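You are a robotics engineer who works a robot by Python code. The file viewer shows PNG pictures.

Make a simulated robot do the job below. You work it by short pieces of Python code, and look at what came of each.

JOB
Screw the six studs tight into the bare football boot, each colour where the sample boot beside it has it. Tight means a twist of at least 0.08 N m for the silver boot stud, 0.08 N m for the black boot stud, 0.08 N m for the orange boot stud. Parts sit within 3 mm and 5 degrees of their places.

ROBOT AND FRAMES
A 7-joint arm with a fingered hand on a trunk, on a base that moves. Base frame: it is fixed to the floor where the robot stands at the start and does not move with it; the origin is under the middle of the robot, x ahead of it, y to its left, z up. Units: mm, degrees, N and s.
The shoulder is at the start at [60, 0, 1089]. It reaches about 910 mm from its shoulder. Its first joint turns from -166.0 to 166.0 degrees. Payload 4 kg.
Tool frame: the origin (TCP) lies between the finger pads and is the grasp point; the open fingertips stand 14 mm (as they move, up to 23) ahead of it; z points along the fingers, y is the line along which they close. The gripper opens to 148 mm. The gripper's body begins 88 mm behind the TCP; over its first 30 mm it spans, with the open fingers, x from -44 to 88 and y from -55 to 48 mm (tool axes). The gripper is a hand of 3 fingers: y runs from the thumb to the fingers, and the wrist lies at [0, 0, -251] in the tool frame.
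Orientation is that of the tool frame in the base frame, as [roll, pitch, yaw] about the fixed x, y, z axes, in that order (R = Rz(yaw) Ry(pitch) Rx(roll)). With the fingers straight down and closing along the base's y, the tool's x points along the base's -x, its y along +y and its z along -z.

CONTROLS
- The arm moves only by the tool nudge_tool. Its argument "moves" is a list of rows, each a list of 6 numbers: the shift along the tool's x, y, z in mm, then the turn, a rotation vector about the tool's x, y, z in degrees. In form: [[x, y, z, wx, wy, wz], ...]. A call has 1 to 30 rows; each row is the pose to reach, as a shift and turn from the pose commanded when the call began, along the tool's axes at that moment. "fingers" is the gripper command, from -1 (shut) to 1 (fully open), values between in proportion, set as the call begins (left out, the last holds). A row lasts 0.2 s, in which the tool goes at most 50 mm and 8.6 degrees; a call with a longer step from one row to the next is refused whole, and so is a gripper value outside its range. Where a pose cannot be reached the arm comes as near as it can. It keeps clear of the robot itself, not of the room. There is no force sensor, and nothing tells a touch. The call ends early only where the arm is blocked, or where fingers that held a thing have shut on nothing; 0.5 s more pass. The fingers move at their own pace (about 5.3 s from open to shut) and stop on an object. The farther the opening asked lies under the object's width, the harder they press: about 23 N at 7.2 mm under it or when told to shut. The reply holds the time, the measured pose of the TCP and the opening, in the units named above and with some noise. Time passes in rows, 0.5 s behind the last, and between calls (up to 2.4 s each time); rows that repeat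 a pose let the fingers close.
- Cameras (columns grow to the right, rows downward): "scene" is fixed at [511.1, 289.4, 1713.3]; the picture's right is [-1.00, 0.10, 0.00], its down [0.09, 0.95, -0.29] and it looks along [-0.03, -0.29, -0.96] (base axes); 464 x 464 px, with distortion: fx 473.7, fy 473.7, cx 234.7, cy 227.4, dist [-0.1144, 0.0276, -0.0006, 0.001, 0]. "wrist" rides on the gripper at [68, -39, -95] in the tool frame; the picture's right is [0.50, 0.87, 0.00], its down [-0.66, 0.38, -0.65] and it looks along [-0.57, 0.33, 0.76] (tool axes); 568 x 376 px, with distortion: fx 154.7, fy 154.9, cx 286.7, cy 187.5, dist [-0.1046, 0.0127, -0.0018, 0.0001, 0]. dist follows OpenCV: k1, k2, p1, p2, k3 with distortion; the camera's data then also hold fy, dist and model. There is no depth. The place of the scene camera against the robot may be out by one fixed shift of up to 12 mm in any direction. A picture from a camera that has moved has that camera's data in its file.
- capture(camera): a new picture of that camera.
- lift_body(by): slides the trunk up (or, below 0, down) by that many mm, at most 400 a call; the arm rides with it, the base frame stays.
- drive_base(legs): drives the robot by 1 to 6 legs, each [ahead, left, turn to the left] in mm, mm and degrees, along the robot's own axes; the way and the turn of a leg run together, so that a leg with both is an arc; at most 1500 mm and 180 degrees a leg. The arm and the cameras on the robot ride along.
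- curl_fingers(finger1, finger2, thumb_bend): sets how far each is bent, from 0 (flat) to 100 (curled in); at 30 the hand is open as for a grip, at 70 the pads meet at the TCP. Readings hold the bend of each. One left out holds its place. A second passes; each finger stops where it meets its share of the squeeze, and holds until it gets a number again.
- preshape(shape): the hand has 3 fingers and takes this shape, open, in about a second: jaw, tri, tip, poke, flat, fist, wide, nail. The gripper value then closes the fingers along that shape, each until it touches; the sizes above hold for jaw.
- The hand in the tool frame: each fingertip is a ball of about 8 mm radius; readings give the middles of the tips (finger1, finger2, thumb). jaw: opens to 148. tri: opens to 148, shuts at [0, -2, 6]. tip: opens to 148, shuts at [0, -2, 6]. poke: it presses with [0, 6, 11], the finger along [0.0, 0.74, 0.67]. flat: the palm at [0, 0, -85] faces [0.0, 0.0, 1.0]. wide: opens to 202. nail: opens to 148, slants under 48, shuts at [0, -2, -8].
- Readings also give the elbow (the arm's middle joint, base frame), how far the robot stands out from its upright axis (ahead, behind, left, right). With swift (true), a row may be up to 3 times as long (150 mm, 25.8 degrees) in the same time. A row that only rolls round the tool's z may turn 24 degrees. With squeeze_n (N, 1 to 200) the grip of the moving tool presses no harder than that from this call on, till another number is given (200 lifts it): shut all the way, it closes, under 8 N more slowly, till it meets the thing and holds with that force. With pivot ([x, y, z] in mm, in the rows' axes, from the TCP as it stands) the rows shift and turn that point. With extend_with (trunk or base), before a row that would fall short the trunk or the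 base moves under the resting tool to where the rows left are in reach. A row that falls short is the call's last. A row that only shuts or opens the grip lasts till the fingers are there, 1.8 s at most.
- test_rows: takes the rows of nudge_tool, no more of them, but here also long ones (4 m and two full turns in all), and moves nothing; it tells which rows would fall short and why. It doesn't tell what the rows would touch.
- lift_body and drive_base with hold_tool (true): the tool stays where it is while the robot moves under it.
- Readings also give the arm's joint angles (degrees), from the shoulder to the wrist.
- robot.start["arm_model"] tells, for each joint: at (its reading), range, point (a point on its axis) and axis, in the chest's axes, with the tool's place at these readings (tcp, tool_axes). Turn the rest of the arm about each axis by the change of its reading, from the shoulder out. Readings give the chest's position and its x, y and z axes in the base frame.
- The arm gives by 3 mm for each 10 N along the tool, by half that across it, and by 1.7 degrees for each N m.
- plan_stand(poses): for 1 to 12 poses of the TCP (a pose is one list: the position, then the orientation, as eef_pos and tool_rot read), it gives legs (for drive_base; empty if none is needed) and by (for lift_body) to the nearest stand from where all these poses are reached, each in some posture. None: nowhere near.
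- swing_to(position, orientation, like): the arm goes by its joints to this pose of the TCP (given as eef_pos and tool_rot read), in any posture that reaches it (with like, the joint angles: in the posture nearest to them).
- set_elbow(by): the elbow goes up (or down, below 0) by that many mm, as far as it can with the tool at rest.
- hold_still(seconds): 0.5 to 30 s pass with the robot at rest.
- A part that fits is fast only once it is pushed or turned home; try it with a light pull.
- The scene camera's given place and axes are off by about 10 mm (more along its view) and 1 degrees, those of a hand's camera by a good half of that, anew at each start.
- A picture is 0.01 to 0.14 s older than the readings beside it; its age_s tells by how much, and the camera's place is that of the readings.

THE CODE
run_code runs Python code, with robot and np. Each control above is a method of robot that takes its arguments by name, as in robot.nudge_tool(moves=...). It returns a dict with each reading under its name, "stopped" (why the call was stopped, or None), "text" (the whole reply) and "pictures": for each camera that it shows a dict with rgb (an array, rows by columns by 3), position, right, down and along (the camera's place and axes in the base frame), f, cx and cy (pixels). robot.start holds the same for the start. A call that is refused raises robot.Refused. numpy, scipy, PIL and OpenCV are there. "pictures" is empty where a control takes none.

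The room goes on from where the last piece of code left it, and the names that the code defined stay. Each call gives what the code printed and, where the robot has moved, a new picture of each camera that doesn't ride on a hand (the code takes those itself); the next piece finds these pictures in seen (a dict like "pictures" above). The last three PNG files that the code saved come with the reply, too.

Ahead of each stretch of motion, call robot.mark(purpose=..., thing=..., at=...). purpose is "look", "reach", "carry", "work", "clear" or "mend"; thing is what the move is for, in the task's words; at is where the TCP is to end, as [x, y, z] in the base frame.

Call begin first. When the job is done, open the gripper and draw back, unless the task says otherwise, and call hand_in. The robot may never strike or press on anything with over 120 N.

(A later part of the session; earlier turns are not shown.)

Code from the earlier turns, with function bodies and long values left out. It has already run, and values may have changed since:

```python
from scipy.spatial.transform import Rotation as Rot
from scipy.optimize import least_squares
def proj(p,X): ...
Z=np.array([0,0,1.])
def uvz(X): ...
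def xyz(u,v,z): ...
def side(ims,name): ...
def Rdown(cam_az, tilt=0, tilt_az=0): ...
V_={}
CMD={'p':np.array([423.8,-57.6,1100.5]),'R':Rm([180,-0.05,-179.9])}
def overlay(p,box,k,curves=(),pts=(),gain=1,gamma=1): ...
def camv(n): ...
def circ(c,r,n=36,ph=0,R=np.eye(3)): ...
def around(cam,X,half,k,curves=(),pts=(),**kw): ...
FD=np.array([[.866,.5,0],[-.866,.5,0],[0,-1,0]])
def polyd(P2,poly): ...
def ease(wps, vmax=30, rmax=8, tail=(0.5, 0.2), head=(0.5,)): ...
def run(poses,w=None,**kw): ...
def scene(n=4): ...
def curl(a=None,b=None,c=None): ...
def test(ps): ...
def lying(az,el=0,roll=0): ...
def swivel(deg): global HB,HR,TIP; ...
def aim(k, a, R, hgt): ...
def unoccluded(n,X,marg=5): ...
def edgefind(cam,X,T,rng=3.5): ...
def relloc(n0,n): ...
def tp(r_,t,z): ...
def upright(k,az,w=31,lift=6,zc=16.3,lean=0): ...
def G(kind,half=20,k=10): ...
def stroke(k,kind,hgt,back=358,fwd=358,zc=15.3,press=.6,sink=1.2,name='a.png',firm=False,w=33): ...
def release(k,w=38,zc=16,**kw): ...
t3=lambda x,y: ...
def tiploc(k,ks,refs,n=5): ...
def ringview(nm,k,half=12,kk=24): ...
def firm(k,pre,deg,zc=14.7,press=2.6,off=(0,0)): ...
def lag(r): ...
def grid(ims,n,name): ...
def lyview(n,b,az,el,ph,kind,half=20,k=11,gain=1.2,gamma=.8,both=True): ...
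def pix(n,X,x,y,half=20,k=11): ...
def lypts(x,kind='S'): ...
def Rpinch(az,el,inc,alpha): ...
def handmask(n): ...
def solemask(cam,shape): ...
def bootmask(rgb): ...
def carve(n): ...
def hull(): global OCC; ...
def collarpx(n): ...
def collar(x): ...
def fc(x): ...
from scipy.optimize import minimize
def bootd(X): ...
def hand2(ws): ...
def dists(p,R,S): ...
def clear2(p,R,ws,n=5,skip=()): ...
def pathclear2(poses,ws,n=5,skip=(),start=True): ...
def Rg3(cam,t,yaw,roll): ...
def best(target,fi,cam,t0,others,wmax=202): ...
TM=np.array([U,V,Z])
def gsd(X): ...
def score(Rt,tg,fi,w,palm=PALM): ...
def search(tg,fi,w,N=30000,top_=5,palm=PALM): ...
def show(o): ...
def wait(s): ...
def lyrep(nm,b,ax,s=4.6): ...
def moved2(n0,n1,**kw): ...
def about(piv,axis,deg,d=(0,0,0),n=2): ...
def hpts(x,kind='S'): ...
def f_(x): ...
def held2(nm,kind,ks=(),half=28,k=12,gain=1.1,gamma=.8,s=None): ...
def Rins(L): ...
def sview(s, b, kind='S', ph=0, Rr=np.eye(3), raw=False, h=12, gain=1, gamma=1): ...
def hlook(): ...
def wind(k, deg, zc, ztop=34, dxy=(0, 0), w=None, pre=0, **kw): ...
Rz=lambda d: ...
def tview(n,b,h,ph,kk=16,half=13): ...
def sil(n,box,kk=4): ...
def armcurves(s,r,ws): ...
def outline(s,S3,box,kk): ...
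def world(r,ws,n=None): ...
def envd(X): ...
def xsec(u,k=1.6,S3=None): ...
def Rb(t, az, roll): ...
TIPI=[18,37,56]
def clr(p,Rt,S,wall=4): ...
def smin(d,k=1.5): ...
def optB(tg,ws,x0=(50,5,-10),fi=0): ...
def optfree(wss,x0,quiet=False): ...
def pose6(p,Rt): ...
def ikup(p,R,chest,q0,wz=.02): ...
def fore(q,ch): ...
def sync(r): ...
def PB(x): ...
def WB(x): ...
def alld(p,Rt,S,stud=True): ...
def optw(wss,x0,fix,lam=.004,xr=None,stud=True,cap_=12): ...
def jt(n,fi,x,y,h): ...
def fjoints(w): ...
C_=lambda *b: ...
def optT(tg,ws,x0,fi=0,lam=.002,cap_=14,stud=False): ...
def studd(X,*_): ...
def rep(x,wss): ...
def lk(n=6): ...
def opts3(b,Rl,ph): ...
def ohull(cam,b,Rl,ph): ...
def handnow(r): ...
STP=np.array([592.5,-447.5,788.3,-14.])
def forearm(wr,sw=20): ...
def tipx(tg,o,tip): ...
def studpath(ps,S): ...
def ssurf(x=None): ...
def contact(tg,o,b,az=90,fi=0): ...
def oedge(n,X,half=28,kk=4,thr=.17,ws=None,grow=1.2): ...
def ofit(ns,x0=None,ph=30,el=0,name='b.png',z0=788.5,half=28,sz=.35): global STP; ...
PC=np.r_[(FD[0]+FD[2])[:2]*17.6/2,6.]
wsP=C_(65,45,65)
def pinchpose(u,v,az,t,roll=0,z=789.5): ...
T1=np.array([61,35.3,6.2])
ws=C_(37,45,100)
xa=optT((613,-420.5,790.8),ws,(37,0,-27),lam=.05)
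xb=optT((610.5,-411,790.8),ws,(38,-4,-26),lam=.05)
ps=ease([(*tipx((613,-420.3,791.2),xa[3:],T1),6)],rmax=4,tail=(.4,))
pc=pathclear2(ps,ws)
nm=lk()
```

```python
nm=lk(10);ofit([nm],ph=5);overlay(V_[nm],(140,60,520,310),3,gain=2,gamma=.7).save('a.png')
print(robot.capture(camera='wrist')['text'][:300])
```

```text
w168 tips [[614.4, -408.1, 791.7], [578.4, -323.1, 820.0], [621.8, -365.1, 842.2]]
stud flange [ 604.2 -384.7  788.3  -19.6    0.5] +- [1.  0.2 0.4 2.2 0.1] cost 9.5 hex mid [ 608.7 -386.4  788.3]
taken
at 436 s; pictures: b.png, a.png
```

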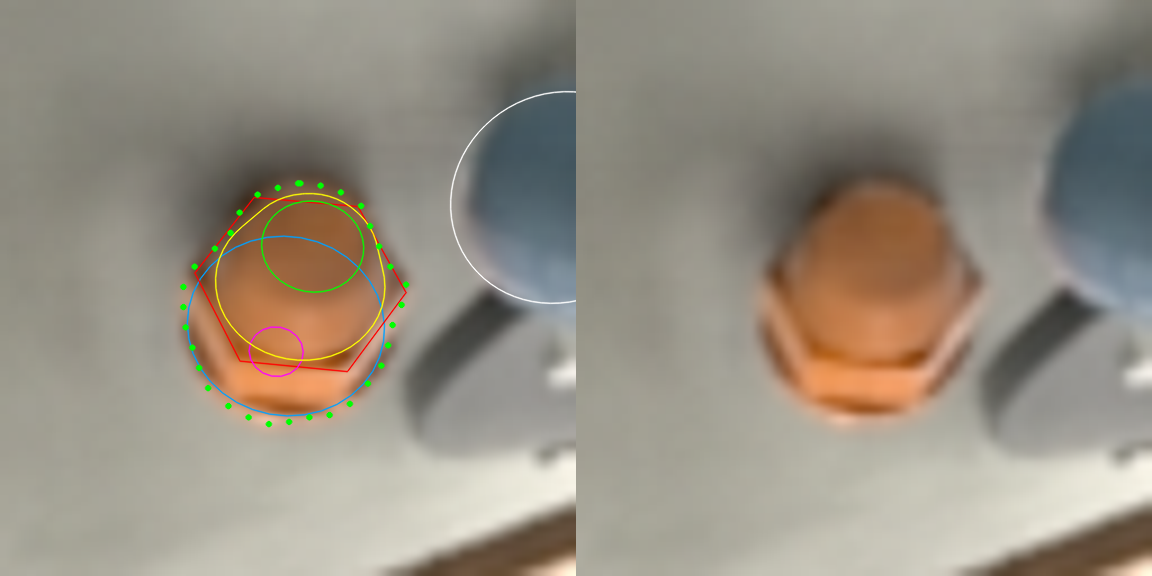

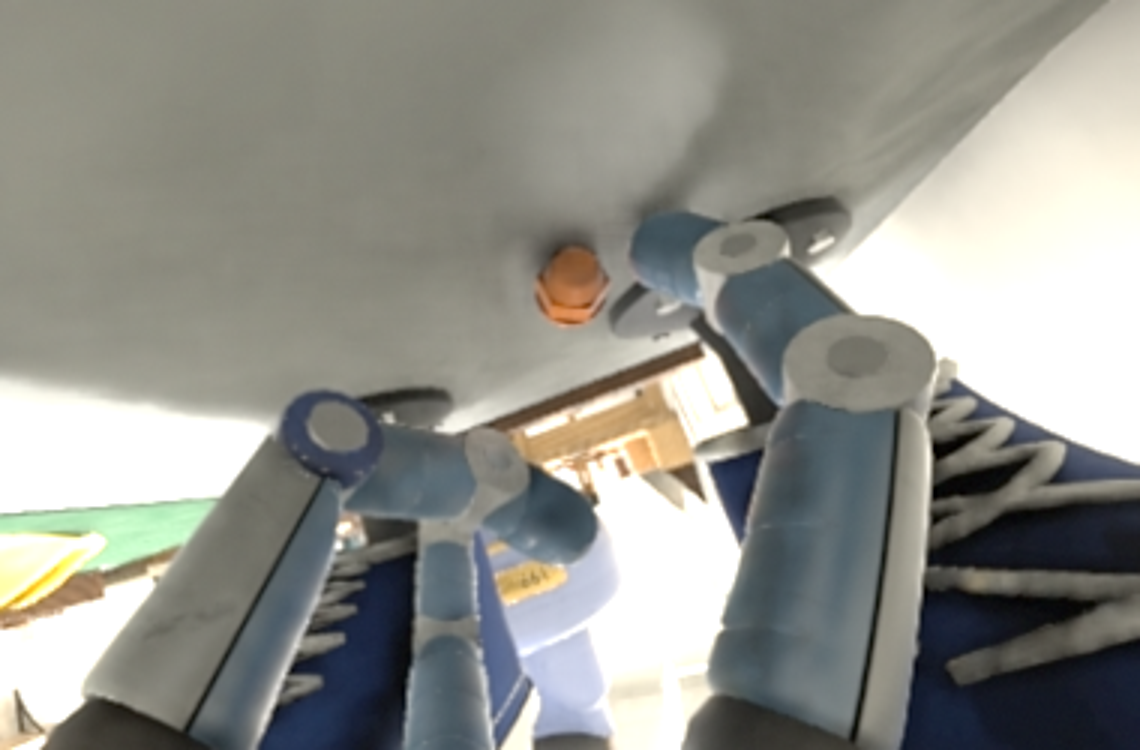

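```python
for b in (44,52):
    for tg in ((631,-402,791),(631,-391,790.5),(610,-386,790.5),(585,-380,790.5)):
        optT(tg,C_(b,45,100),(34,0,-28),lam=.005)
print()
def optP(c,az,x0,lam=.002):
    # both balls beside the stud c whose head points to az
    n=np.array([-np.sin(np.radians(az)),np.cos(np.radians(az)),0])
    def mk(x):
        S=hand2(C_(x[6],45,x[7]));p,Rt=PB(x[:6]);return S,p,Rt,p+Rt@S[18,:3],p+Rt@S[56,:3]
    def f(x):
        S,p,Rt,a,b=mk(x);e=np.r_[(a-(c-17.5*n))*[1,1,.5],b-(c+17.5*n)];return -smin(np.r_[alld(p,Rt,S,False),10])+.4*(e@e)
    s=minimize(f,x0,method='Nelder-Mead',options=dict(maxfev=5000,xatol=.05,fatol=.005,initial_simplex=np.array(x0)+np.vstack([np.zeros(8),3*np.eye(8)])));S,p,Rt,a,b=mk(s.x)
    print(c,az,s.x.round(1),a.round(1),b.round(1),[q for q in clear2(*WB(s.x[:6]),C_(s.x[6],45,s.x[7]),5) if q[2][-3:]!='3.0'][:4]);return s.x
for c,az in (((609,-386,789.5),-19),((616,-368,789.5),-26),((622,-356,789.5),-30),((570,-372,789.5),0),((565,-360,789.5),0),((560,-353,789.5),-5),((545,-353,789.5),-10)):
    optP(np.array(c),az,np.array([c[0]+62,-354,876,40,0,-10,62,66.]))
```

```text
(631, -402, 791) [44, 45, 100] [ 691.7 -353.6  884.1   29.6   -6.5  -31.8] wrist [ 766. -362. 1015.] fore 19.9 [(3.7, 'table', 'f1 3.0'), (3.9, 'sample', 'palm z-112'), (4.1, 'bare', 'palm z-112'), (8.2, 'back wall', 'palm z-251'), (19.8, 'studs', 'palm z-124')]
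(631, -391, 790.5) [44, 45, 100] [ 691.7 -354.4  888.8   32.1  -17.9  -16.5] wrist [ 768. -379. 1017.] fore 17.4 [(1.2, 'bare', 'f2 1.0'), (2.6, 'sample', 'palm z-112'), (3.2, 'table', 'f1 3.0'), (5.7, 'back wall', 'palm z-251'), (18.2, 'studs', 'palm z-124')]
(610, -386, 790.5) [44, 45, 100] [ 690.1 -354.   875.6   30.4  -15.8  -46.8] wrist [ 764. -375. 1006.] fore 21.7 [(3.2, 'table', 'f1 3.0'), (5.5, 'bare', 'palm z-124'), (5.6, 'sample', 'palm z-112'), (9.8, 'back wall', 'palm z-251'), (20.1, 'studs', 'palm z-165')]
(585, -380, 790.5) [44, 45, 100] [ 663.2 -353.1  879.2   49.6  -17.6   -3.6] wrist [ 773. -388.  977.] fore 12.8 [(1.4, 'bare', 'palm z-104'), (2.6, 'sample', 'palm z-150'), (3.2, 'table', 'f1 3.0'), (5.9, 'back wall', 'palm z-251'), (11.9, 'studs', 'palm z-165')]
(631, -402, 791) [52, 45, 100] [ 685.4 -355.1  880.1   32.2    6.6  -34. ] wrist [ 765. -346. 1008.] fore 20.6 [(3.7, 'table', 'f1 3.0'), (5.3, 'bare', 'palm z-124'), (5.3, 'sample', 'palm z-112'), (9.5, 'back wall', 'palm z-251'), (18.3, 'studs', 'palm z-150')]
(631, -391, 790.5) [52, 45, 100] [ 688.6 -353.8  882.2   30.6   -3.3  -31.3] wrist [ 765. -358. 1012.] fore 20.4 [(3.2, 'table', 'f1 3.0'), (4.4, 'sample', 'palm z-112'), (4.6, 'bare', 'palm z-124'), (8.8, 'back wall', 'palm z-251'), (20.5, 'studs', 'palm z-136')]
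(610, -386, 790.5) [52, 45, 100] [ 675.2 -354.1  879.    37.6   -7.3  -21.5] wrist [ 767. -366.  999.] fore 19.0 [(3.2, 'table', 'f1 3.0'), (5.2, 'bare', 'palm z-124'), (5.9, 'sample', 'palm z-112'), (9.2, 'back wall', 'palm z-251'), (21.0, 'studs', 'palm z-165')]
(585, -380, 790.5) [52, 45, 100] [ 660.6 -354.   872.4   46.6  -10.1  -13.6] wrist [ 769. -373.  976.] fore 16.9 [(3.2, 'table', 'f1 3.0'), (5.8, 'bare', 'palm z-112'), (6.6, 'sample', 'palm z-112'), (9.9, 'back wall', 'palm z-251'), (17.3, 'studs', 'palm z-165')]

[ 609.  -386.   789.5] -19 [ 660.7 -356.4  874.6   31.7   15.9  -55.2   56.8   74.7] [ 603.7 -402.5  791.1] [ 614.4 -369.3  789.6] [(-0.6, 'table', 'th 2.0'), (-0.5, 'sample', 'palm z-112'), (1.0, 'bare', 'palm z-165'), (8.9, 'studs', 'palm z-180')]
[ 616.  -368.   789.5] -26 [ 670.2 -352.9  877.7   30.7    0.5  -45.9   56.9   73.4] [ 608.7 -383.8  790.5] [ 623.5 -352.1  789.7] [(2.0, 'sample', 'palm z-112'), (3.0, 'bare', 'palm z-124'), (15.9, 'studs', 'palm z-165')]
[ 622.  -356.   789.5] -30 [ 682.9 -357.9  874.5   35.8  -15.2  -32.7   57.1   72.5] [ 613.5 -371.3  788.9] [ 630.6 -341.   789.5] [(1.6, 'bare', 'f2 1.0'), (2.3, 'sample', 'palm z-124'), (6.9, 'back wall', 'palm z-251'), (15.1, 'studs', 'palm z-165')]
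[ 570.  -372.   789.5] 0 [ 638.9 -356.2  869.6   44.3    3.   -19.2   57.6   69.8] [ 570.2 -389.5  789.6] [ 569.8 -354.4  790.1] [(5.1, 'sample', 'palm z-112'), (5.8, 'bare', 'palm z-112'), (16.7, 'studs', 'palm z-200')]
[ 565.  -360.   789.5] 0 [ 640.8 -354.4  864.3   50.7    0.8   -6.3   61.    65.4] [ 565.1 -377.4  789.7] [ 565.  -342.4  790.1] [(5.7, 'sample', 'palm z-104'), (6.0, 'bare', 'palm z-104'), (13.2, 'sample stand', 'f1 2.7'), (19.3, 'studs', 'palm z-180')]
[ 560.  -353.   789.5] -5 [ 636.2 -354.6  863.9   51.    -4.3   -5.7   61.2   65.2] [ 558.6 -370.4  789.7] [ 561.5 -335.6  790.1] [(5.7, 'bare', 'palm z-104'), (5.7, 'sample', 'palm z-112'), (14.2, 'sample stand', 'f1 2.2'), (16.0, 'bare stand', 'th 2.5')]
[ 545.  -353.   789.5] -10 [ 621.  -355.   864.6   50.8   -4.6   -8.7   61.5   64.9] [ 542.7 -370.3  791.1] [ 547.3 -335.6  789.5] [(4.4, 'sample', 'palm z-180'), (4.5, 'bare', 'palm z-104'), (7.7, 'sample stand', 'f1 2.0'), (10.1, 'bare stand', 'th 2.2')]
at 436 s; pictures: none, as the robot has not moved
```

```python
ws=C_(43,45,100);xa=np.array([688.8,-353.3,882.4,30.3,-3.3,-32])
ps=ease([(*WB(xa),8)],rmax=4,tail=(.4,))
pc=pathclear2(ps,ws);print(len(ps),pc,studpath(ps,hand2(ws)));rep(xa,[C_(b,45,100) for b in (43,48,52,55)]);assert pc[0][0]>2.5 and test(ps)
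robot.mark(purpose='reach',thing='orange boot stud',at=list(ps[-1][0]))
r=run(ps);r=curl(52.5,None,None);nm=lk();ofit([nm],ph=5);overlay(V_[nm],(140,60,520,310),3,gain=2,gamma=.7).save('a.png')
```

```text
4 [(2.9, 'table', 'f1 3.0', 0), (3.9, 'bare', 'palm z-124', 3), (4.7, 'sample', 'palm z-112', 2), (9.2, 'back wall', 'palm z-251', 1), (19.8, 'studs', 'palm z-136', 3)] [3.8, 5.1, 8.2, 9.8]
    tips [[630.0, -407.0, 790.0], [630.0, -398.0, 790.0], [631.0, -390.0, 791.0], [632.0, -385.0, 791.0]] stud 3.8
every row is in reach
fingertips at the last pose, as now bent (base frame): [[748.0, 70.0, 791.0], [669.0, 119.0, 812.0], [725.0, 109.0, 842.0]]
t 437.1 uvz [ 641.03 -350.84  793.4 ] rot [152.9, 13.9, -30.1] w 51.8 q [-31.9, 76.9, -22.5, 54.8, 15.1, 80.6, 130.8] stop None
   meas-cmd [ 2.6  -0.45 -2.66] fk-cmd [ 2.47 -1.3  -0.56] [ 0.31 -0.18  0.14] tips [[50.5, 28.9, 5.9], [-44.6, 23.6, 5.6], [0.2, 27.7, -37.9]] chest [201.2, -31.8, 1138.8]
t 438.4 uvz [ 641.11 -350.91  793.6 ] rot [153.0, 14.1, -30.0] w 42.8 q [-31.8, 77.0, -22.4, 54.8, 15.1, 80.7, 130.8] stop None
   tips [[36.3, 20.1, 5.9], [-44.5, 27.0, 6.1], [0.4, 28.2, -38.5]] r [41.5, 52.1, 28.2] [52.0, 46.0, 99.0]
w169 tips [[634.4, -392.3, 789.5], [600.1, -322.4, 812.0], [637.6, -364.9, 840.1]]
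stud flange [ 604.  -383.   788.2  -32.2    0.1] +- [0.8 0.6 0.4 7.9 0.3] cost 13.9 hex mid [ 608.  -385.6  788.2]
at 438 s; pictures: scene, b.png, a.png
```

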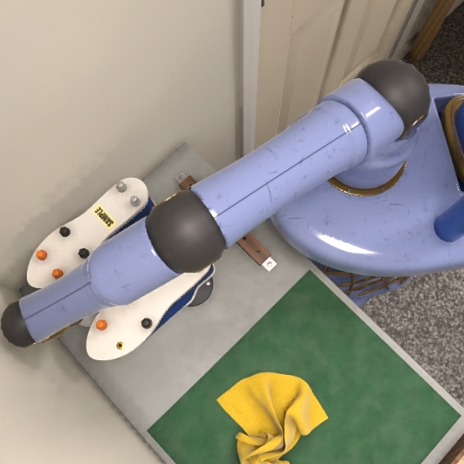

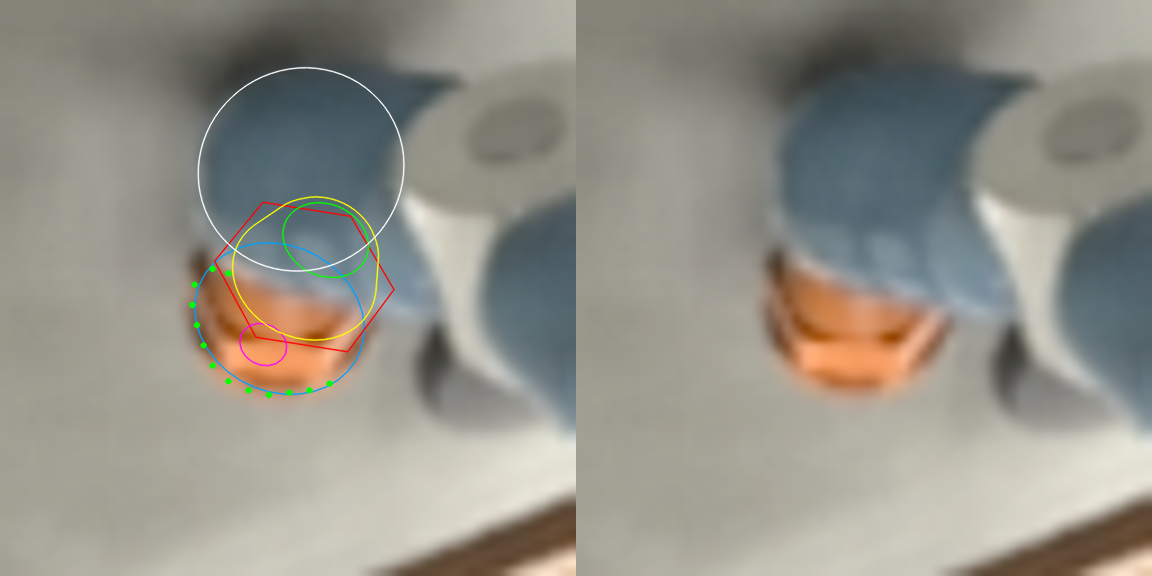

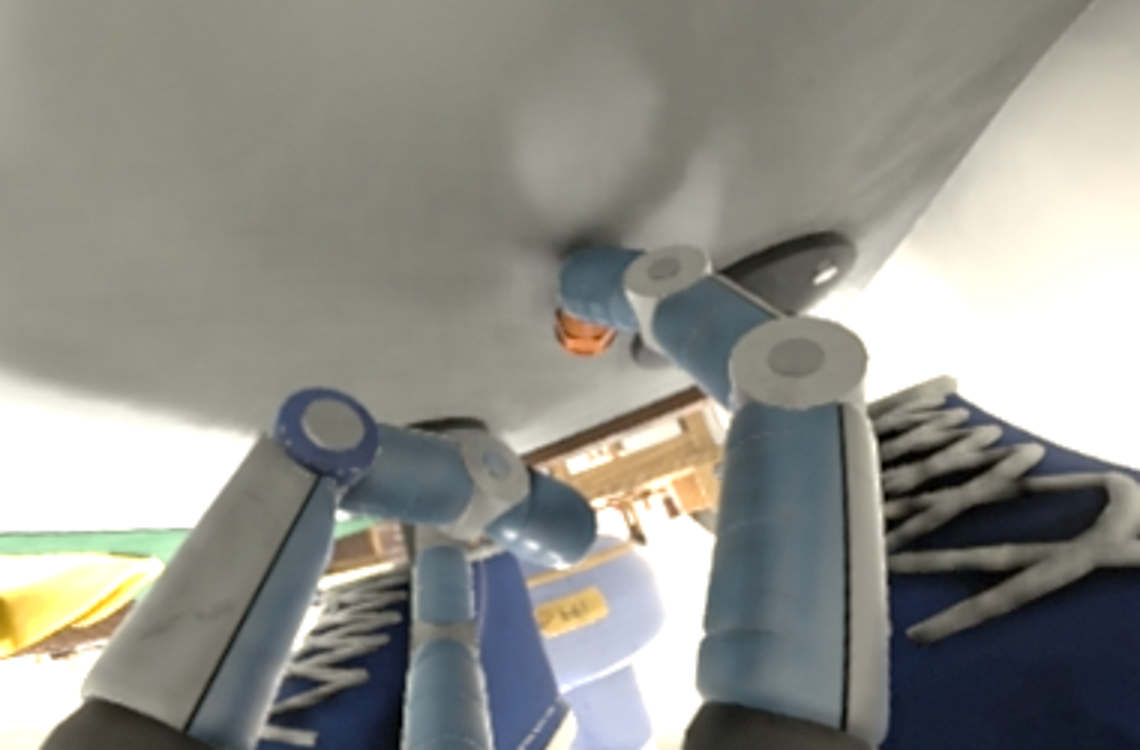

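```python
STP=np.array([604.3,-384.5,788.5,-18.]);T1=np.array([36,20.7,5.9]);ws=C_(52,45,100)
xa=optT((626,-389.3,790.3),ws,(32,-4,-29),lam=.02);xb=optT((600,-384,790.3),ws,(40.5,-8,-19),lam=.02)
ps=ease([(*tipx((626,-389.3,790.3),xa[3:],T1),4),(*tipx((600,-384,790.3),xb[3:],T1),5)],rmax=4)
pc=pathclear2(ps,ws);print(len(ps),pc);assert pc[0][0]>2 and test(ps)
robot.mark(purpose='work',thing='orange boot stud',at=list(ps[-1][0]))
r=run(ps);nm=lk();overlay(V_[nm],(140,60,520,310),3,gain=2,gamma=.7).save('a.png');ofit([nm],STP+[-26,3,0,10],ph=5)
```

```text
(626, -389.3, 790.3) [52, 45, 100] [ 685.8 -353.6  881.1   31.9   -4.6  -30.1] wrist [ 765. -360. 1009.] fore 20.3 [(3.0, 'table', 'f1 3.0'), (4.7, 'sample', 'palm z-112'), (4.9, 'bare', 'palm z-124'), (9.0, 'back wall', 'palm z-251'), (21.1, 'studs', 'palm z-136')]
(600, -384, 790.3) [52, 45, 100] [ 669.  -354.3  876.6   41.2   -8.4  -17.4] wrist [ 767. -369.  990.] fore 18.2 [(3.0, 'table', 'f1 3.0'), (5.2, 'bare', 'palm z-112'), (5.3, 'sample', 'palm z-112'), (9.5, 'back wall', 'palm z-251'), (18.6, 'studs', 'palm z-165')]
10 [(2.1, 'table', 'f1 3.0', 2), (3.9, 'bare', 'f2 2.2', 7), (4.8, 'sample', 'palm z-112', 0), (9.3, 'back wall', 'palm z-251', 0), (19.6, 'studs', 'palm z-165', 9)]
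every row is in reach
fingertips at the last pose, as now bent (base frame): [[709.0, 70.0, 790.0], [644.0, 96.0, 829.0], [705.0, 93.0, 843.0]]
t 440.6 uvz [ 603.34 -343.85  801.3 ] rot [147.1, 26.5, -25.5] w 41.9 q [-29.5, 80.6, -20.1, 50.3, 12.3, 92.0, 121.7] stop None
   meas-cmd [ 0.36 -0.36  0.57] fk-cmd [ 1.12 -0.69  0.34] [0.05 0.07 0.06] tips [[35.8, 21.4, 5.1], [-53.3, 26.2, 6.7], [0.2, 27.9, -38.3]] chest [200.9, -31.8, 1138.8]
w170 tips [[601.0, -385.0, 791.7], [561.5, -316.2, 832.6], [611.0, -364.4, 843.4]]
stud flange [ 565.1 -364.7  788.1   13.6    0.2] +- [2.4 0.4 0.5 4.6 0.2] cost 32.8 hex mid [ 569.8 -363.5  788.1]
at 442 s; pictures: scene, a.png, b.png
```

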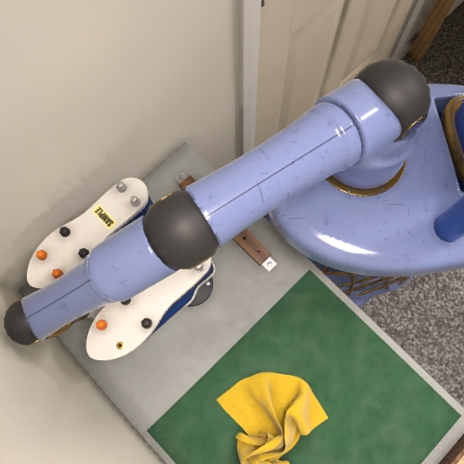

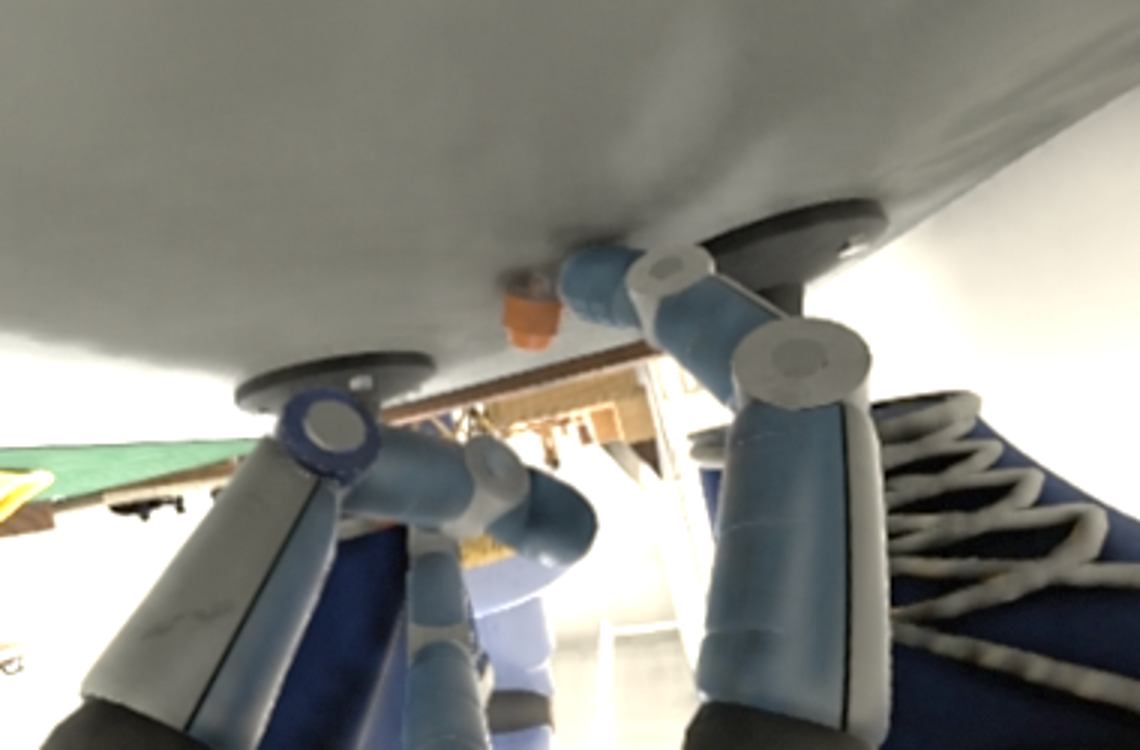

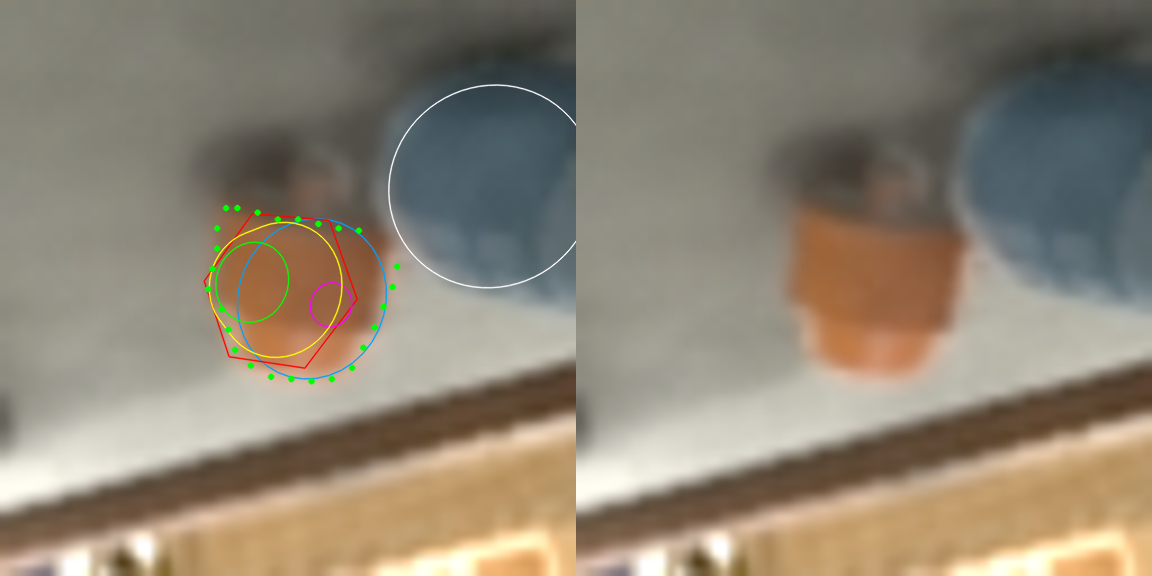

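```python
nm=lk(12);overlay(V_[nm],(140,60,520,310),3,gain=2,gamma=.7).save('a.png')
cam=camv(nm);X=xyz(575,-368,790);side([around(cam,X,32,12,[proj(cam,[X-10*Z,X+20*Z])],gain=2.2,gamma=.8)],'b.png');print(uvz(cam['position']),proj(cam,X))
s=scene(6);around(s,X,30,12).save('c.png')
```

```text
w171 tips [[601.0, -385.1, 791.7], [561.5, -316.2, 832.6], [611.0, -364.4, 843.4]]
[ 715.12 -382.78  822.9 ] [[320.23 166.65]]
at 442 s; pictures: a.png, b.png, c.png
```

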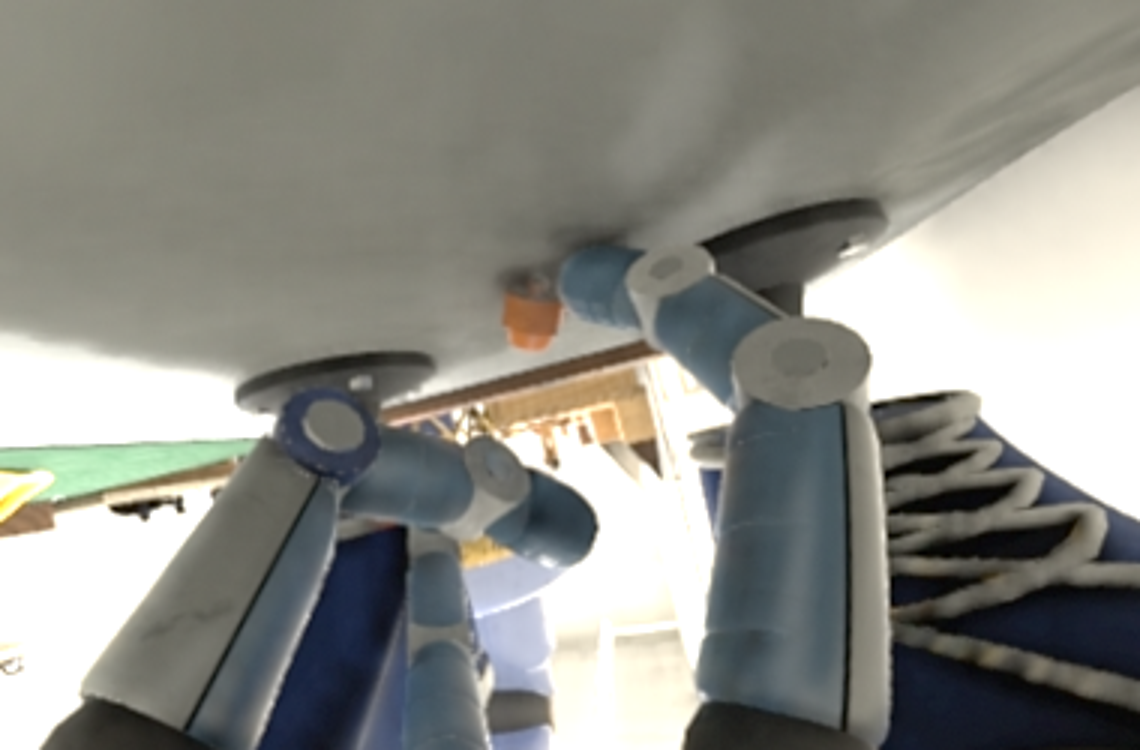

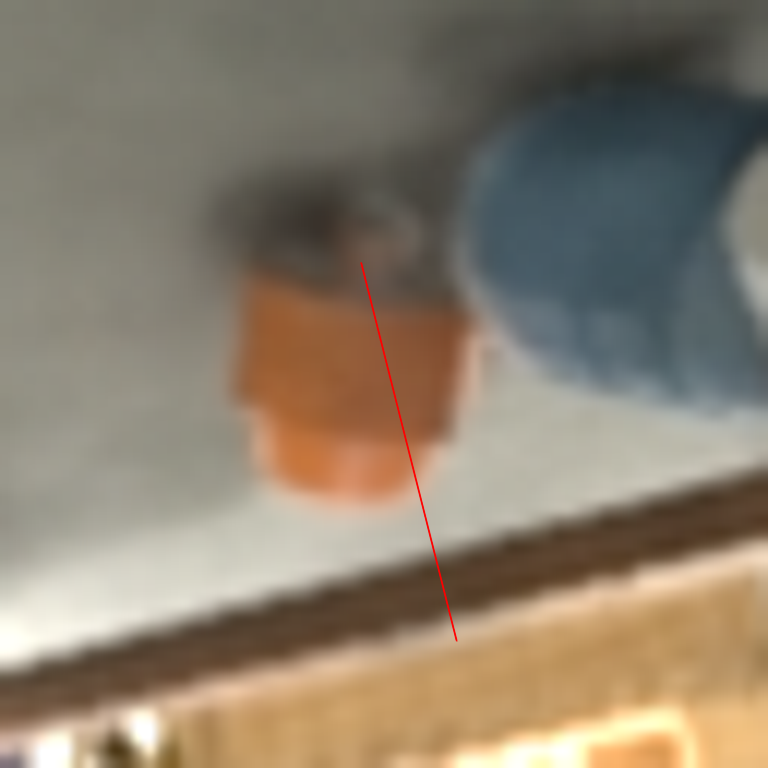

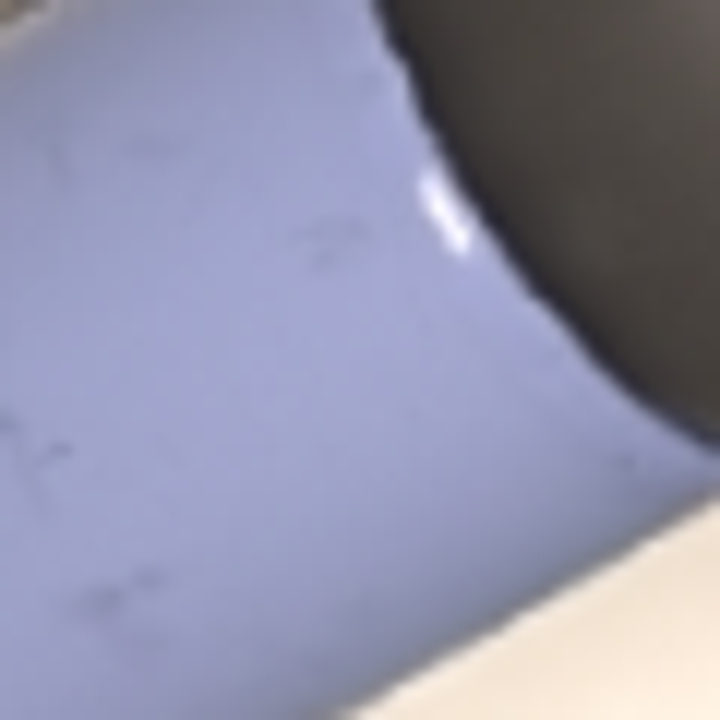

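```python
def ppx(x,y,n,X,half=32,k=12): return pix(n,X,x,y,half,k)
n='w171';X=xyz(575,-368,790);cam=camv(n)
sil_=np.array([ppx(*q,n,X) for q in ((243,285),(238,335),(234,390),(258,455),(275,487),(310,501),(360,506),(400,498),(430,470),(455,435),(468,380),(480,335))])
rim=np.array([ppx(*q,n,X) for q in ((262,274),(300,289),(350,302),(400,309),(450,313))])
def f(x):
    b=xyz(*x[:3]);Rl=lying(x[3],x[4]);c=proj(cam,circ(b,8.7,120,0,Rl))
    return np.r_[polyd(sil_,ohull(cam,b,Rl,x[5]))/.4,polyd(rim,c)/.4,(x[2]-780.7-8.7*np.cos(np.radians(x[4])))/.4,(x[4]-51.5)/2]
res=sorted((least_squares(f,[575,-367,786,a0,52,ph]) for ph in(0,20,40) for a0 in(130,150)),key=lambda s:s.cost)
for s_ in res:print(s_.x.round(1),round(s_.cost,1))
x=res[0].x;TX=x.copy();print(np.sqrt(np.diag(np.linalg.inv(res[0].jac.T@res[0].jac))))
side(lyview(n,xyz(*x[:3]),x[3],x[4],x[5],'O',half=22,k=16,gain=2.2,gamma=.8),'a.png')
```

```text
[ 588.4 -369.5  785.7  126.9   54.2   36.2] 4.2
[ 585.2 -369.1  785.2  125.6   56.9   58.4] 7.3
[ 583.  -368.7  785.   117.9   56.6   40.8] 7.9
[ 583.  -368.7  785.   117.9   56.6   40.8] 7.9
[ 582.7 -368.8  785.   118.1   57.     6. ] 9.3
[ 582.7 -368.8  785.   118.1   57.    66. ] 9.3
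[2.09 0.32 0.39 3.09 1.43 5.64]
at 442 s; pictures: a.png
```

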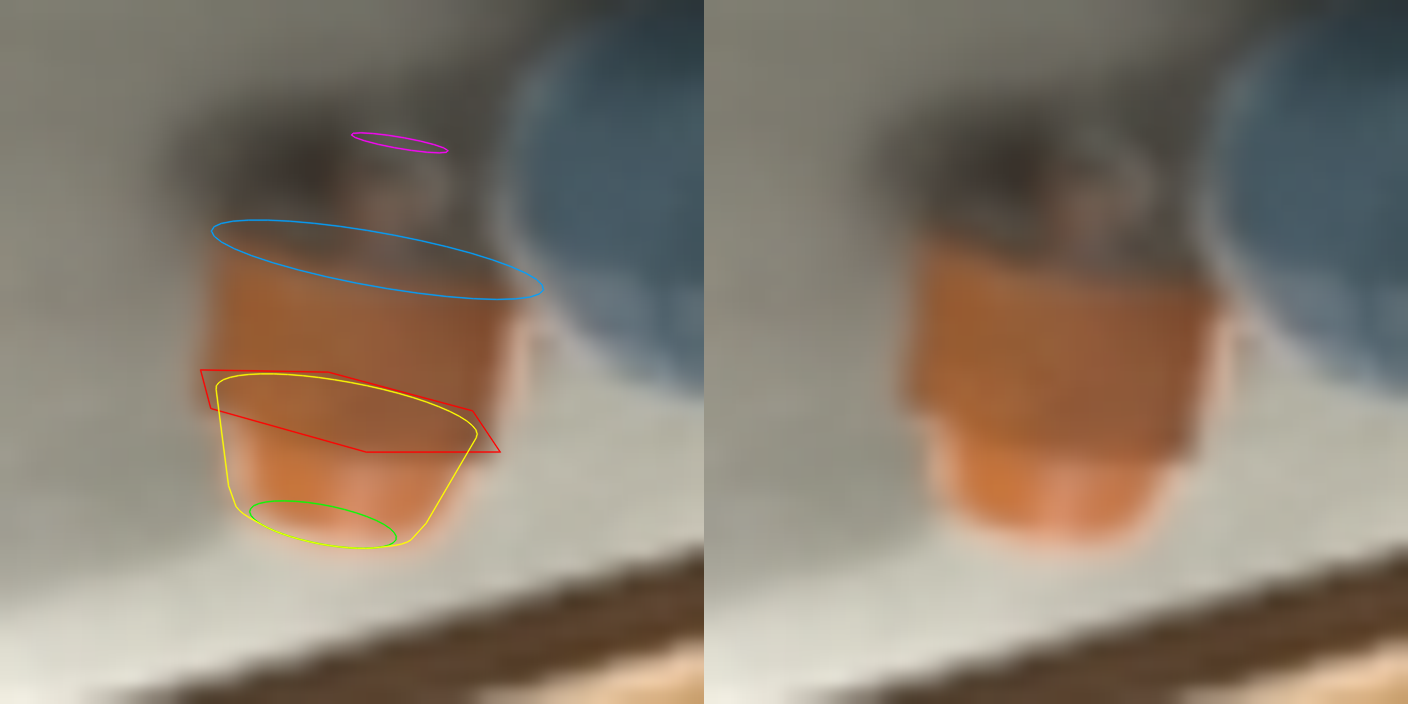

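```python
TX=np.array([586.5,-369.3,785.7,127,54,36.])
SPOLY=np.array([(-5,-2.5),(0,-2.5),(0,-8.7),(8.6,-8.7),(15,-5.2),(15,5.2),(8.6,8.7),(0,8.7),(0,2.5),(-5,2.5)])
def studd(X,*_):
    ax=uvz(lying(TX[3],TX[4])[:,2]);d=X-TX[:3];s=d@ax;r_=np.linalg.norm(d-s[:,None]*ax,axis=1);return polyd(np.c_[s,r_],SPOLY)
def PG(x): Rt=TM@Rdown(x[5],np.hypot(x[3],x[4]),np.degrees(np.arctan2(x[4],x[3])));return np.array(x[:3])+100*Rt[:,2],Rt
def WG(x): p,Rt=PG(x);return TM.T@p,TM.T@Rt
def toG(p,R):
    z=-uvz(R[:,2]);t=np.degrees(np.arccos(z[2]));az=np.arctan2(z[1],z[0]);R0=Rdown(0,t,np.degrees(az));c=-Rot.from_matrix(R0.T@R).as_rotvec(degrees=True)[2];return np.r_[uvz(p-100*R[:,2]),t*np.cos(az),t*np.sin(az),c]
xN=toG(CMD['p'],CMD['R']);print(xN)
PC=np.r_[(FD[1]+FD[2])[:2]*17.6/2,6.]
c=TX[:3]+5.5*uvz(lying(TX[3],TX[4])[:,2]);print(c)
for cam_ in (0,5):
    for t in (11,13,15):
        Rt=TM@Rdown(cam_,t,120+cam_);p=c-Rt@PC
        for dz in (0,20,40,60):print(cam_,t,dz,(p-100*Rt[:,2]).round(1),clear2(TM.T@p+dz*Z,TM.T@Rt,C_(100,61,61) if dz<30 else C_(100,65,65),3,skip=('table',)))
def optG(wss,x0,fix,lam=.004,cap_=12,pr=True):
    S=[hand2(ws) for ws in wss];x0=np.array(x0,float);fr=[i for i in range(6) if i not in fix]
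    def f(y):
        x=x0.copy();x[fr]=y;p,Rt=PG(x);return -smin(np.concatenate([np.minimum(clr(p,Rt,s),studd(p+s[:,:3]@Rt.T)-s[:,3]-1) for s in S]+[[cap_]]))+lam*((x-x0)**2).sum()
    s=minimize(f,x0[fr],method='Nelder-Mead',options=dict(xatol=.05,fatol=.01,maxfev=3000,initial_simplex=x0[fr]+np.vstack([np.zeros(len(fr)),4*np.eye(len(fr))])));x=x0.copy();x[fr]=s.x
    p,Rt=PG(x);print(x.round(1),round(-s.fun,1),min(clear2(*WG(x),ws,3) for ws in wss),'stud',min((studd(p+s[:,:3]@Rt.T)-s[:,3]).min() for s in S).round(1));return x
print('Y')
for uu,zz,t in ((660,872,44),(645,872,45),(630,876,43),(615,884,36),(600,894,22),(590,900,10),(580,905,0)):
    optG([C_(100,45,63)],[uu,-354,zz,t,0,0],[0])
```

```text
[ 668.16 -353.08  875.96   40.77   -6.    -25.82]
[ 584.55 -366.72  790.15]
0 11 0 [ 578.8 -356.7  895.9] [(1.4, 'sample', 'f1 0.0'), (8.1, 'bare', 'palm z-112'), (15.8, 'sample stand', 'f2 2.8')]
0 11 20 [ 578.8 -356.7  895.9] [(1.0, 'sample', 'f1 0.0'), (6.9, 'bare', 'palm z-112'), (24.9, 'sample stand', 'f2 3.0')]
0 11 40 [ 578.8 -356.7  895.9] [(1.4, 'sample', 'f1 0.5'), (7.5, 'bare', 'th 1.0'), (25.5, 'studs', 'f1 0.0')]
0 11 60 [ 578.8 -356.7  895.9] [(1.7, 'sample', 'f1 0.8'), (5.8, 'bare', 'th 0.7'), (25.6, 'studs', 'f1 0.2')]
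0 13 0 [ 576.9 -353.5  895.4] [(4.2, 'sample', 'f1 0.3'), (5.2, 'bare', 'palm z-112'), (15.8, 'sample stand', 'f2 2.8')]
0 13 20 [ 576.9 -353.5  895.4] [(3.7, 'bare', 'palm z-112'), (3.9, 'sample', 'f1 0.8'), (24.8, 'sample stand', 'f2 3.0')]
0 13 40 [ 576.9 -353.5  895.4] [(3.7, 'sample', 'f1 1.0'), (5.0, 'bare', 'palm z-104'), (28.5, 'studs', 'f1 0.0')]
0 13 60 [ 576.9 -353.5  895.4] [(3.6, 'sample', 'f1 1.0'), (4.6, 'bare', 'th 0.7'), (26.6, 'studs', 'th 0.5')]
0 15 0 [ 575.1 -350.3  894.8] [(2.0, 'bare', 'palm z-112'), (6.7, 'sample', 'f1 0.5'), (15.8, 'sample stand', 'f2 2.8')]
0 15 20 [ 575.1 -350.3  894.8] [(0.9, 'bare', 'palm z-112'), (5.8, 'sample', 'f1 0.8'), (24.7, 'sample stand', 'f2 3.0')]
0 15 40 [ 575.1 -350.3  894.8] [(2.0, 'bare', 'palm z-104'), (5.4, 'sample', 'f1 1.0'), (29.8, 'studs', 'cam')]
0 15 60 [ 575.1 -350.3  894.8] [(3.0, 'bare', 'th 0.5'), (5.4, 'sample', 'f1 1.0'), (26.9, 'studs', 'th 0.3')]
5 11 0 [ 577.9 -357.2  895.9] [(1.1, 'sample', 'palm z-96'), (8.0, 'bare', 'palm z-112'), (14.2, 'sample stand', 'f2 2.7')]
5 11 20 [ 577.9 -357.2  895.9] [(-0.0, 'sample', 'palm z-96'), (5.8, 'bare', 'th 0.8'), (24.1, 'sample stand', 'f2 3.0')]
5 11 40 [ 577.9 -357.2  895.9] [(1.2, 'sample', 'palm z-96'), (5.5, 'bare', 'th 1.0'), (24.3, 'studs', 'f1 0.0')]
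5 11 60 [ 577.9 -357.2  895.9] [(2.4, 'sample', 'f1 0.8'), (4.5, 'bare', 'th 1.0'), (24.5, 'studs', 'f1 0.2')]
5 13 0 [ 575.8 -354.2  895.4] [(3.6, 'sample', 'palm z-96'), (4.9, 'bare', 'palm z-112'), (14.2, 'sample stand', 'f2 2.7')]
5 13 20 [ 575.8 -354.2  895.4] [(2.4, 'sample', 'palm z-96'), (3.8, 'bare', 'palm z-112'), (24.0, 'sample stand', 'f2 3.0')]
5 13 40 [ 575.8 -354.2  895.4] [(3.5, 'sample', 'palm z-96'), (4.2, 'bare', 'th 1.0'), (27.2, 'studs', 'cam')]
5 13 60 [ 575.8 -354.2  895.4] [(3.2, 'bare', 'th 1.0'), (4.3, 'sample', 'f1 1.0'), (27.2, 'studs', 'f1 0.5')]
5 15 0 [ 573.7 -351.2  894.8] [(2.2, 'bare', 'palm z-112'), (6.2, 'sample', 'palm z-96'), (14.2, 'sample stand', 'f2 2.7')]
5 15 20 [ 573.7 -351.2  894.8] [(1.1, 'bare', 'palm z-112'), (5.2, 'sample', 'palm z-96'), (22.2, 'studs', 'cam')]
5 15 40 [ 573.7 -351.2  894.8] [(2.1, 'bare', 'palm z-104'), (6.1, 'sample', 'palm z-96'), (23.1, 'studs', 'cam')]
5 15 60 [ 573.7 -351.2  894.8] [(2.0, 'bare', 'th 1.0'), (6.1, 'sample', 'f1 1.0'), (28.4, 'studs', 'cam')]
Y
[ 660.  -351.2  866.1   44.4   -7.5   16.3] 6.4 [(3.1, 'table', 'th 3.0'), (9.2, 'sample', 'palm z-112'), (9.4, 'bare', 'palm z-112')] stud 30.8
[ 645.  -351.3  861.1   50.3   -5.3   16.4] 6.8 [(4.5, 'table', 'th 3.0'), (8.4, 'bare stand', 'th 3.0'), (9.4, 'sample', 'palm z-112')] stud 13.1
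[ 630.  -351.   866.1   46.4   -3.8    7.2] 3.4 [(1.4, 'table', 'th 3.0'), (5.1, 'sample', 'palm z-112'), (5.4, 'bare', 'palm z-104')] stud 7.2
[ 615.  -352.9  877.6   37.1   -1.8   -0.7] 3.3 [(0.3, 'table', 'th 3.0'), (4.7, 'bare', 'palm z-104'), (4.7, 'sample', 'palm z-112')] stud 13.4
[ 600.  -353.1  886.3   26.6    2.    -0.1] 3.1 [(-0.8, 'table', 'th 3.0'), (4.5, 'sample', 'palm z-104'), (4.7, 'bare', 'palm z-112')] stud 18.3
[ 590.  -353.   894.6   10.6    3.7    0. ] 3.2 [(0.5, 'table', 'th 3.0'), (4.3, 'sample', 'palm z-104'), (4.6, 'bare', 'palm z-112')] stud 7.6
[ 580.  -353.1  898.3   -2.1    4.8   -1.7] 3.3 [(1.5, 'table', 'f2 3.0'), (4.8, 'sample', 'palm z-96'), (5.1, 'bare', 'th 0.5')] stud 6.7
at 442 s; pictures: none, as the robot has not moved
```

```python
def clr(p,Rt,S,wall=4):
    X=p+S[:,:3]@Rt.T;d=gsd(X)-S[:,3];low=np.zeros(len(S),bool)
    for i in TIPI:low[i-3:i+1]=True
    d=np.where(low&(X[:,2]<806),d+1,d)
    return np.minimum(d,806+0.025*(X[:,1]+521)-X[:,0]-S[:,3]-wall)
wss=[C_(52,44,b) for b in (100,76,70,64)]+[C_(b,44,64) for b in (57,61,66,70,76,87,100)]
xS=optG(wss,[675,-354,878,38,-2,-15],[],lam=.001);p_,Rt=PG(xS);print([(p_+hand2(w)[[18,56],:3]@Rt.T).round().tolist() for w in wss])
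WY=[]
for uu,zz,t in ((660,872,44),(645,868,47),(630,870,46),(615,880,38),(600,892,26),(590,903,12),(582,910,0)):
    WY.append(optG([C_(100,44,63)],[uu,-354,zz,t,0,0],[0]))
```

```text
[ 669.9 -355.5  879.7   41.4    6.   -19.1] 1.3 [(3.1, 'table', 'th 3.0'), (4.2, 'sample', 'palm z-104'), (4.3, 'bare', 'palm z-112')] stud 4.7
[[[606.0, -406.0, 799.0], [615.0, -378.0, 850.0]], [[606.0, -406.0, 799.0], [608.0, -363.0, 807.0]], [[606.0, -406.0, 799.0], [605.0, -361.0, 797.0]], [[606.0, -406.0, 799.0], [610.0, -354.0, 790.0]], [[605.0, -397.0, 799.0], [610.0, -354.0, 790.0]], [[604.0, -389.0, 800.0], [610.0, -354.0, 790.0]], [[603.0, -381.0, 801.0], [610.0, -354.0, 790.0]], [[602.0, -373.0, 801.0], [610.0, -354.0, 790.0]], [[607.0, -367.0, 808.0], [610.0, -354.0, 790.0]], [[615.0, -349.0, 821.0], [610.0, -354.0, 790.0]], [[625.0, -334.0, 835.0], [610.0, -354.0, 790.0]]]
[ 660.  -351.1  868.4   45.2   -8.9   15.4] 5.4 [(6.8, 'table', 'th 3.0'), (8.1, 'sample', 'palm z-112'), (8.5, 'bare', 'palm z-112')] stud 31.8
[ 645.  -351.3  862.5   52.1   -5.9   14.2] 6.5 [(8.1, 'table', 'th 3.0'), (8.5, 'sample', 'palm z-112'), (8.6, 'bare stand', 'th 3.0')] stud 12.9
[ 630.  -351.2  864.5   52.1   -2.1    7.7] 3.9 [(5.4, 'sample', 'palm z-104'), (5.5, 'bare', 'palm z-104'), (6.8, 'table', 'th 3.0')] stud 7.0
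[ 615.  -352.9  876.3   42.5   -2.4   -1.2] 3.4 [(4.7, 'table', 'th 3.0'), (4.8, 'sample', 'palm z-112'), (4.9, 'bare', 'palm z-104')] stud 13.6
[ 600.  -353.1  889.4   29.1    4.4    0.2] 2.9 [(3.7, 'table', 'th 3.0'), (4.1, 'sample', 'palm z-104'), (4.3, 'bare', 'palm z-112')] stud 17.2
[ 590.  -352.9  898.4   12.3    4.2   -0.4] 3.0 [(4.2, 'sample', 'palm z-104'), (4.4, 'bare', 'palm z-112'), (4.5, 'table', 'th 3.0')] stud 7.0
[ 582.  -353.   905.6   -0.2    4.9   -3.6] 2.7 [(3.9, 'sample', 'f1 0.0'), (4.1, 'bare', 'palm z-112'), (10.2, 'table', 'f2 3.0')] stud 7.6
at 442 s; pictures: none, as the robot has not moved
```

```python
xS=np.array([672,-353.3,879.5,39.5,-2,-18.]);wss=[C_(52,44,b) for b in (100,76,70,65)]+[C_(b,44,65) for b in (57,61,66,70,76,87,100)]
p_,Rt=PG(xS);print([(p_+hand2(w)[[18,56],:3]@Rt.T).round(1).tolist() for w in wss],min(clear2(*WG(xS),w,4) for w in wss),min(studpath([WG(xS)],hand2(w)) for w in wss))
ps=ease([(*WG(xS),8)],rmax=5,tail=(.4,));assert test(ps)
robot.mark(purpose='reach',thing='orange boot stud',at=list(ps[-1][0]))
r=run(ps);r=curl(None,None,63);r=wait(1.2);nm=lk(8)
overlay(V_[nm],(140,60,520,310),3,gain=2,gamma=.7).save('a.png');side(lyview(nm,xyz(*TX[:3]),*TX[3:],'O',half=22,k=14,gain=2.2,gamma=.8),'b.png')
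```

```text
[[[609.9, -389.3, 790.3], [617.5, -370.0, 845.3]], [[609.9, -389.3, 790.3], [612.8, -348.4, 804.6]], [[609.9, -389.3, 790.3], [609.9, -344.5, 794.9]], [[609.9, -389.3, 790.3], [614.7, -338.5, 790.5]], [[609.0, -380.4, 792.3], [614.7, -338.5, 790.5]], [[608.2, -373.3, 793.8], [614.7, -338.5, 790.5]], [[607.2, -364.6, 795.7], [614.7, -338.5, 790.5]], [[606.4, -357.7, 797.2], [614.7, -338.5, 790.5]], [[611.7, -352.9, 805.4], [614.7, -338.5, 790.5]], [[619.7, -337.1, 820.9], [614.7, -338.5, 790.5]], [[629.4, -324.5, 837.4], [614.7, -338.5, 790.5]]] [(2.0, 'bare', 'palm z-124'), (3.0, 'table', 'f1 3.0'), (5.9, 'sample', 'palm z-112'), (9.2, 'back wall', 'palm z-251')] [6.3]
every row is in reach
fingertips at the last pose, as now bent (base frame): [[721.0, 72.0, 791.0], [644.0, 91.0, 833.0], [714.0, 92.0, 845.0]]
t 442.8 uvz [ 608.15 -350.33  801.6 ] rot [149.6, 26.9, -17.2] w 41.9 q [-30.4, 79.2, -19.9, 52.2, 9.7, 89.1, 115.8] stop None
   meas-cmd [-0.26 -0.25 -0.79] fk-cmd [-0.35 -1.33  0.01] [ 0.11  0.12 -0.27] tips [[35.8, 21.4, 5.1], [-53.7, 26.5, 6.8], [0.2, 27.9, -38.3]] chest [201.1, -31.8, 1138.8]
t 444.0 uvz [ 608.19 -350.11  801.7 ] rot [149.6, 26.9, -17.3] w 26.2 q [-30.4, 79.2, -19.9, 52.1, 9.7, 89.2, 115.8] stop None
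   tips [[35.8, 21.4, 5.1], [-53.7, 26.5, 6.8], [-0.6, 7.6, -10.9]] r [41.7, 59.9, 7.6] [52.0, 42.0, 79.0]
t 445.2 uvz [ 608.19 -350.11  801.7 ] rot [149.6, 26.9, -17.3] w 35.4 q [-30.4, 79.2, -19.9, 52.1, 9.7, 89.2, 115.8] stop None
   tips [[35.8, 21.4, 5.1], [-53.7, 26.5, 6.8], [0.4, -15.2, 1.9]] [52.0, 42.0, 63.0]
w172 tips [[610.5, -391.2, 792.0], [561.4, -328.7, 833.4], [616.1, -340.6, 793.9]]
at 445 s; pictures: scene, a.png, b.png
```

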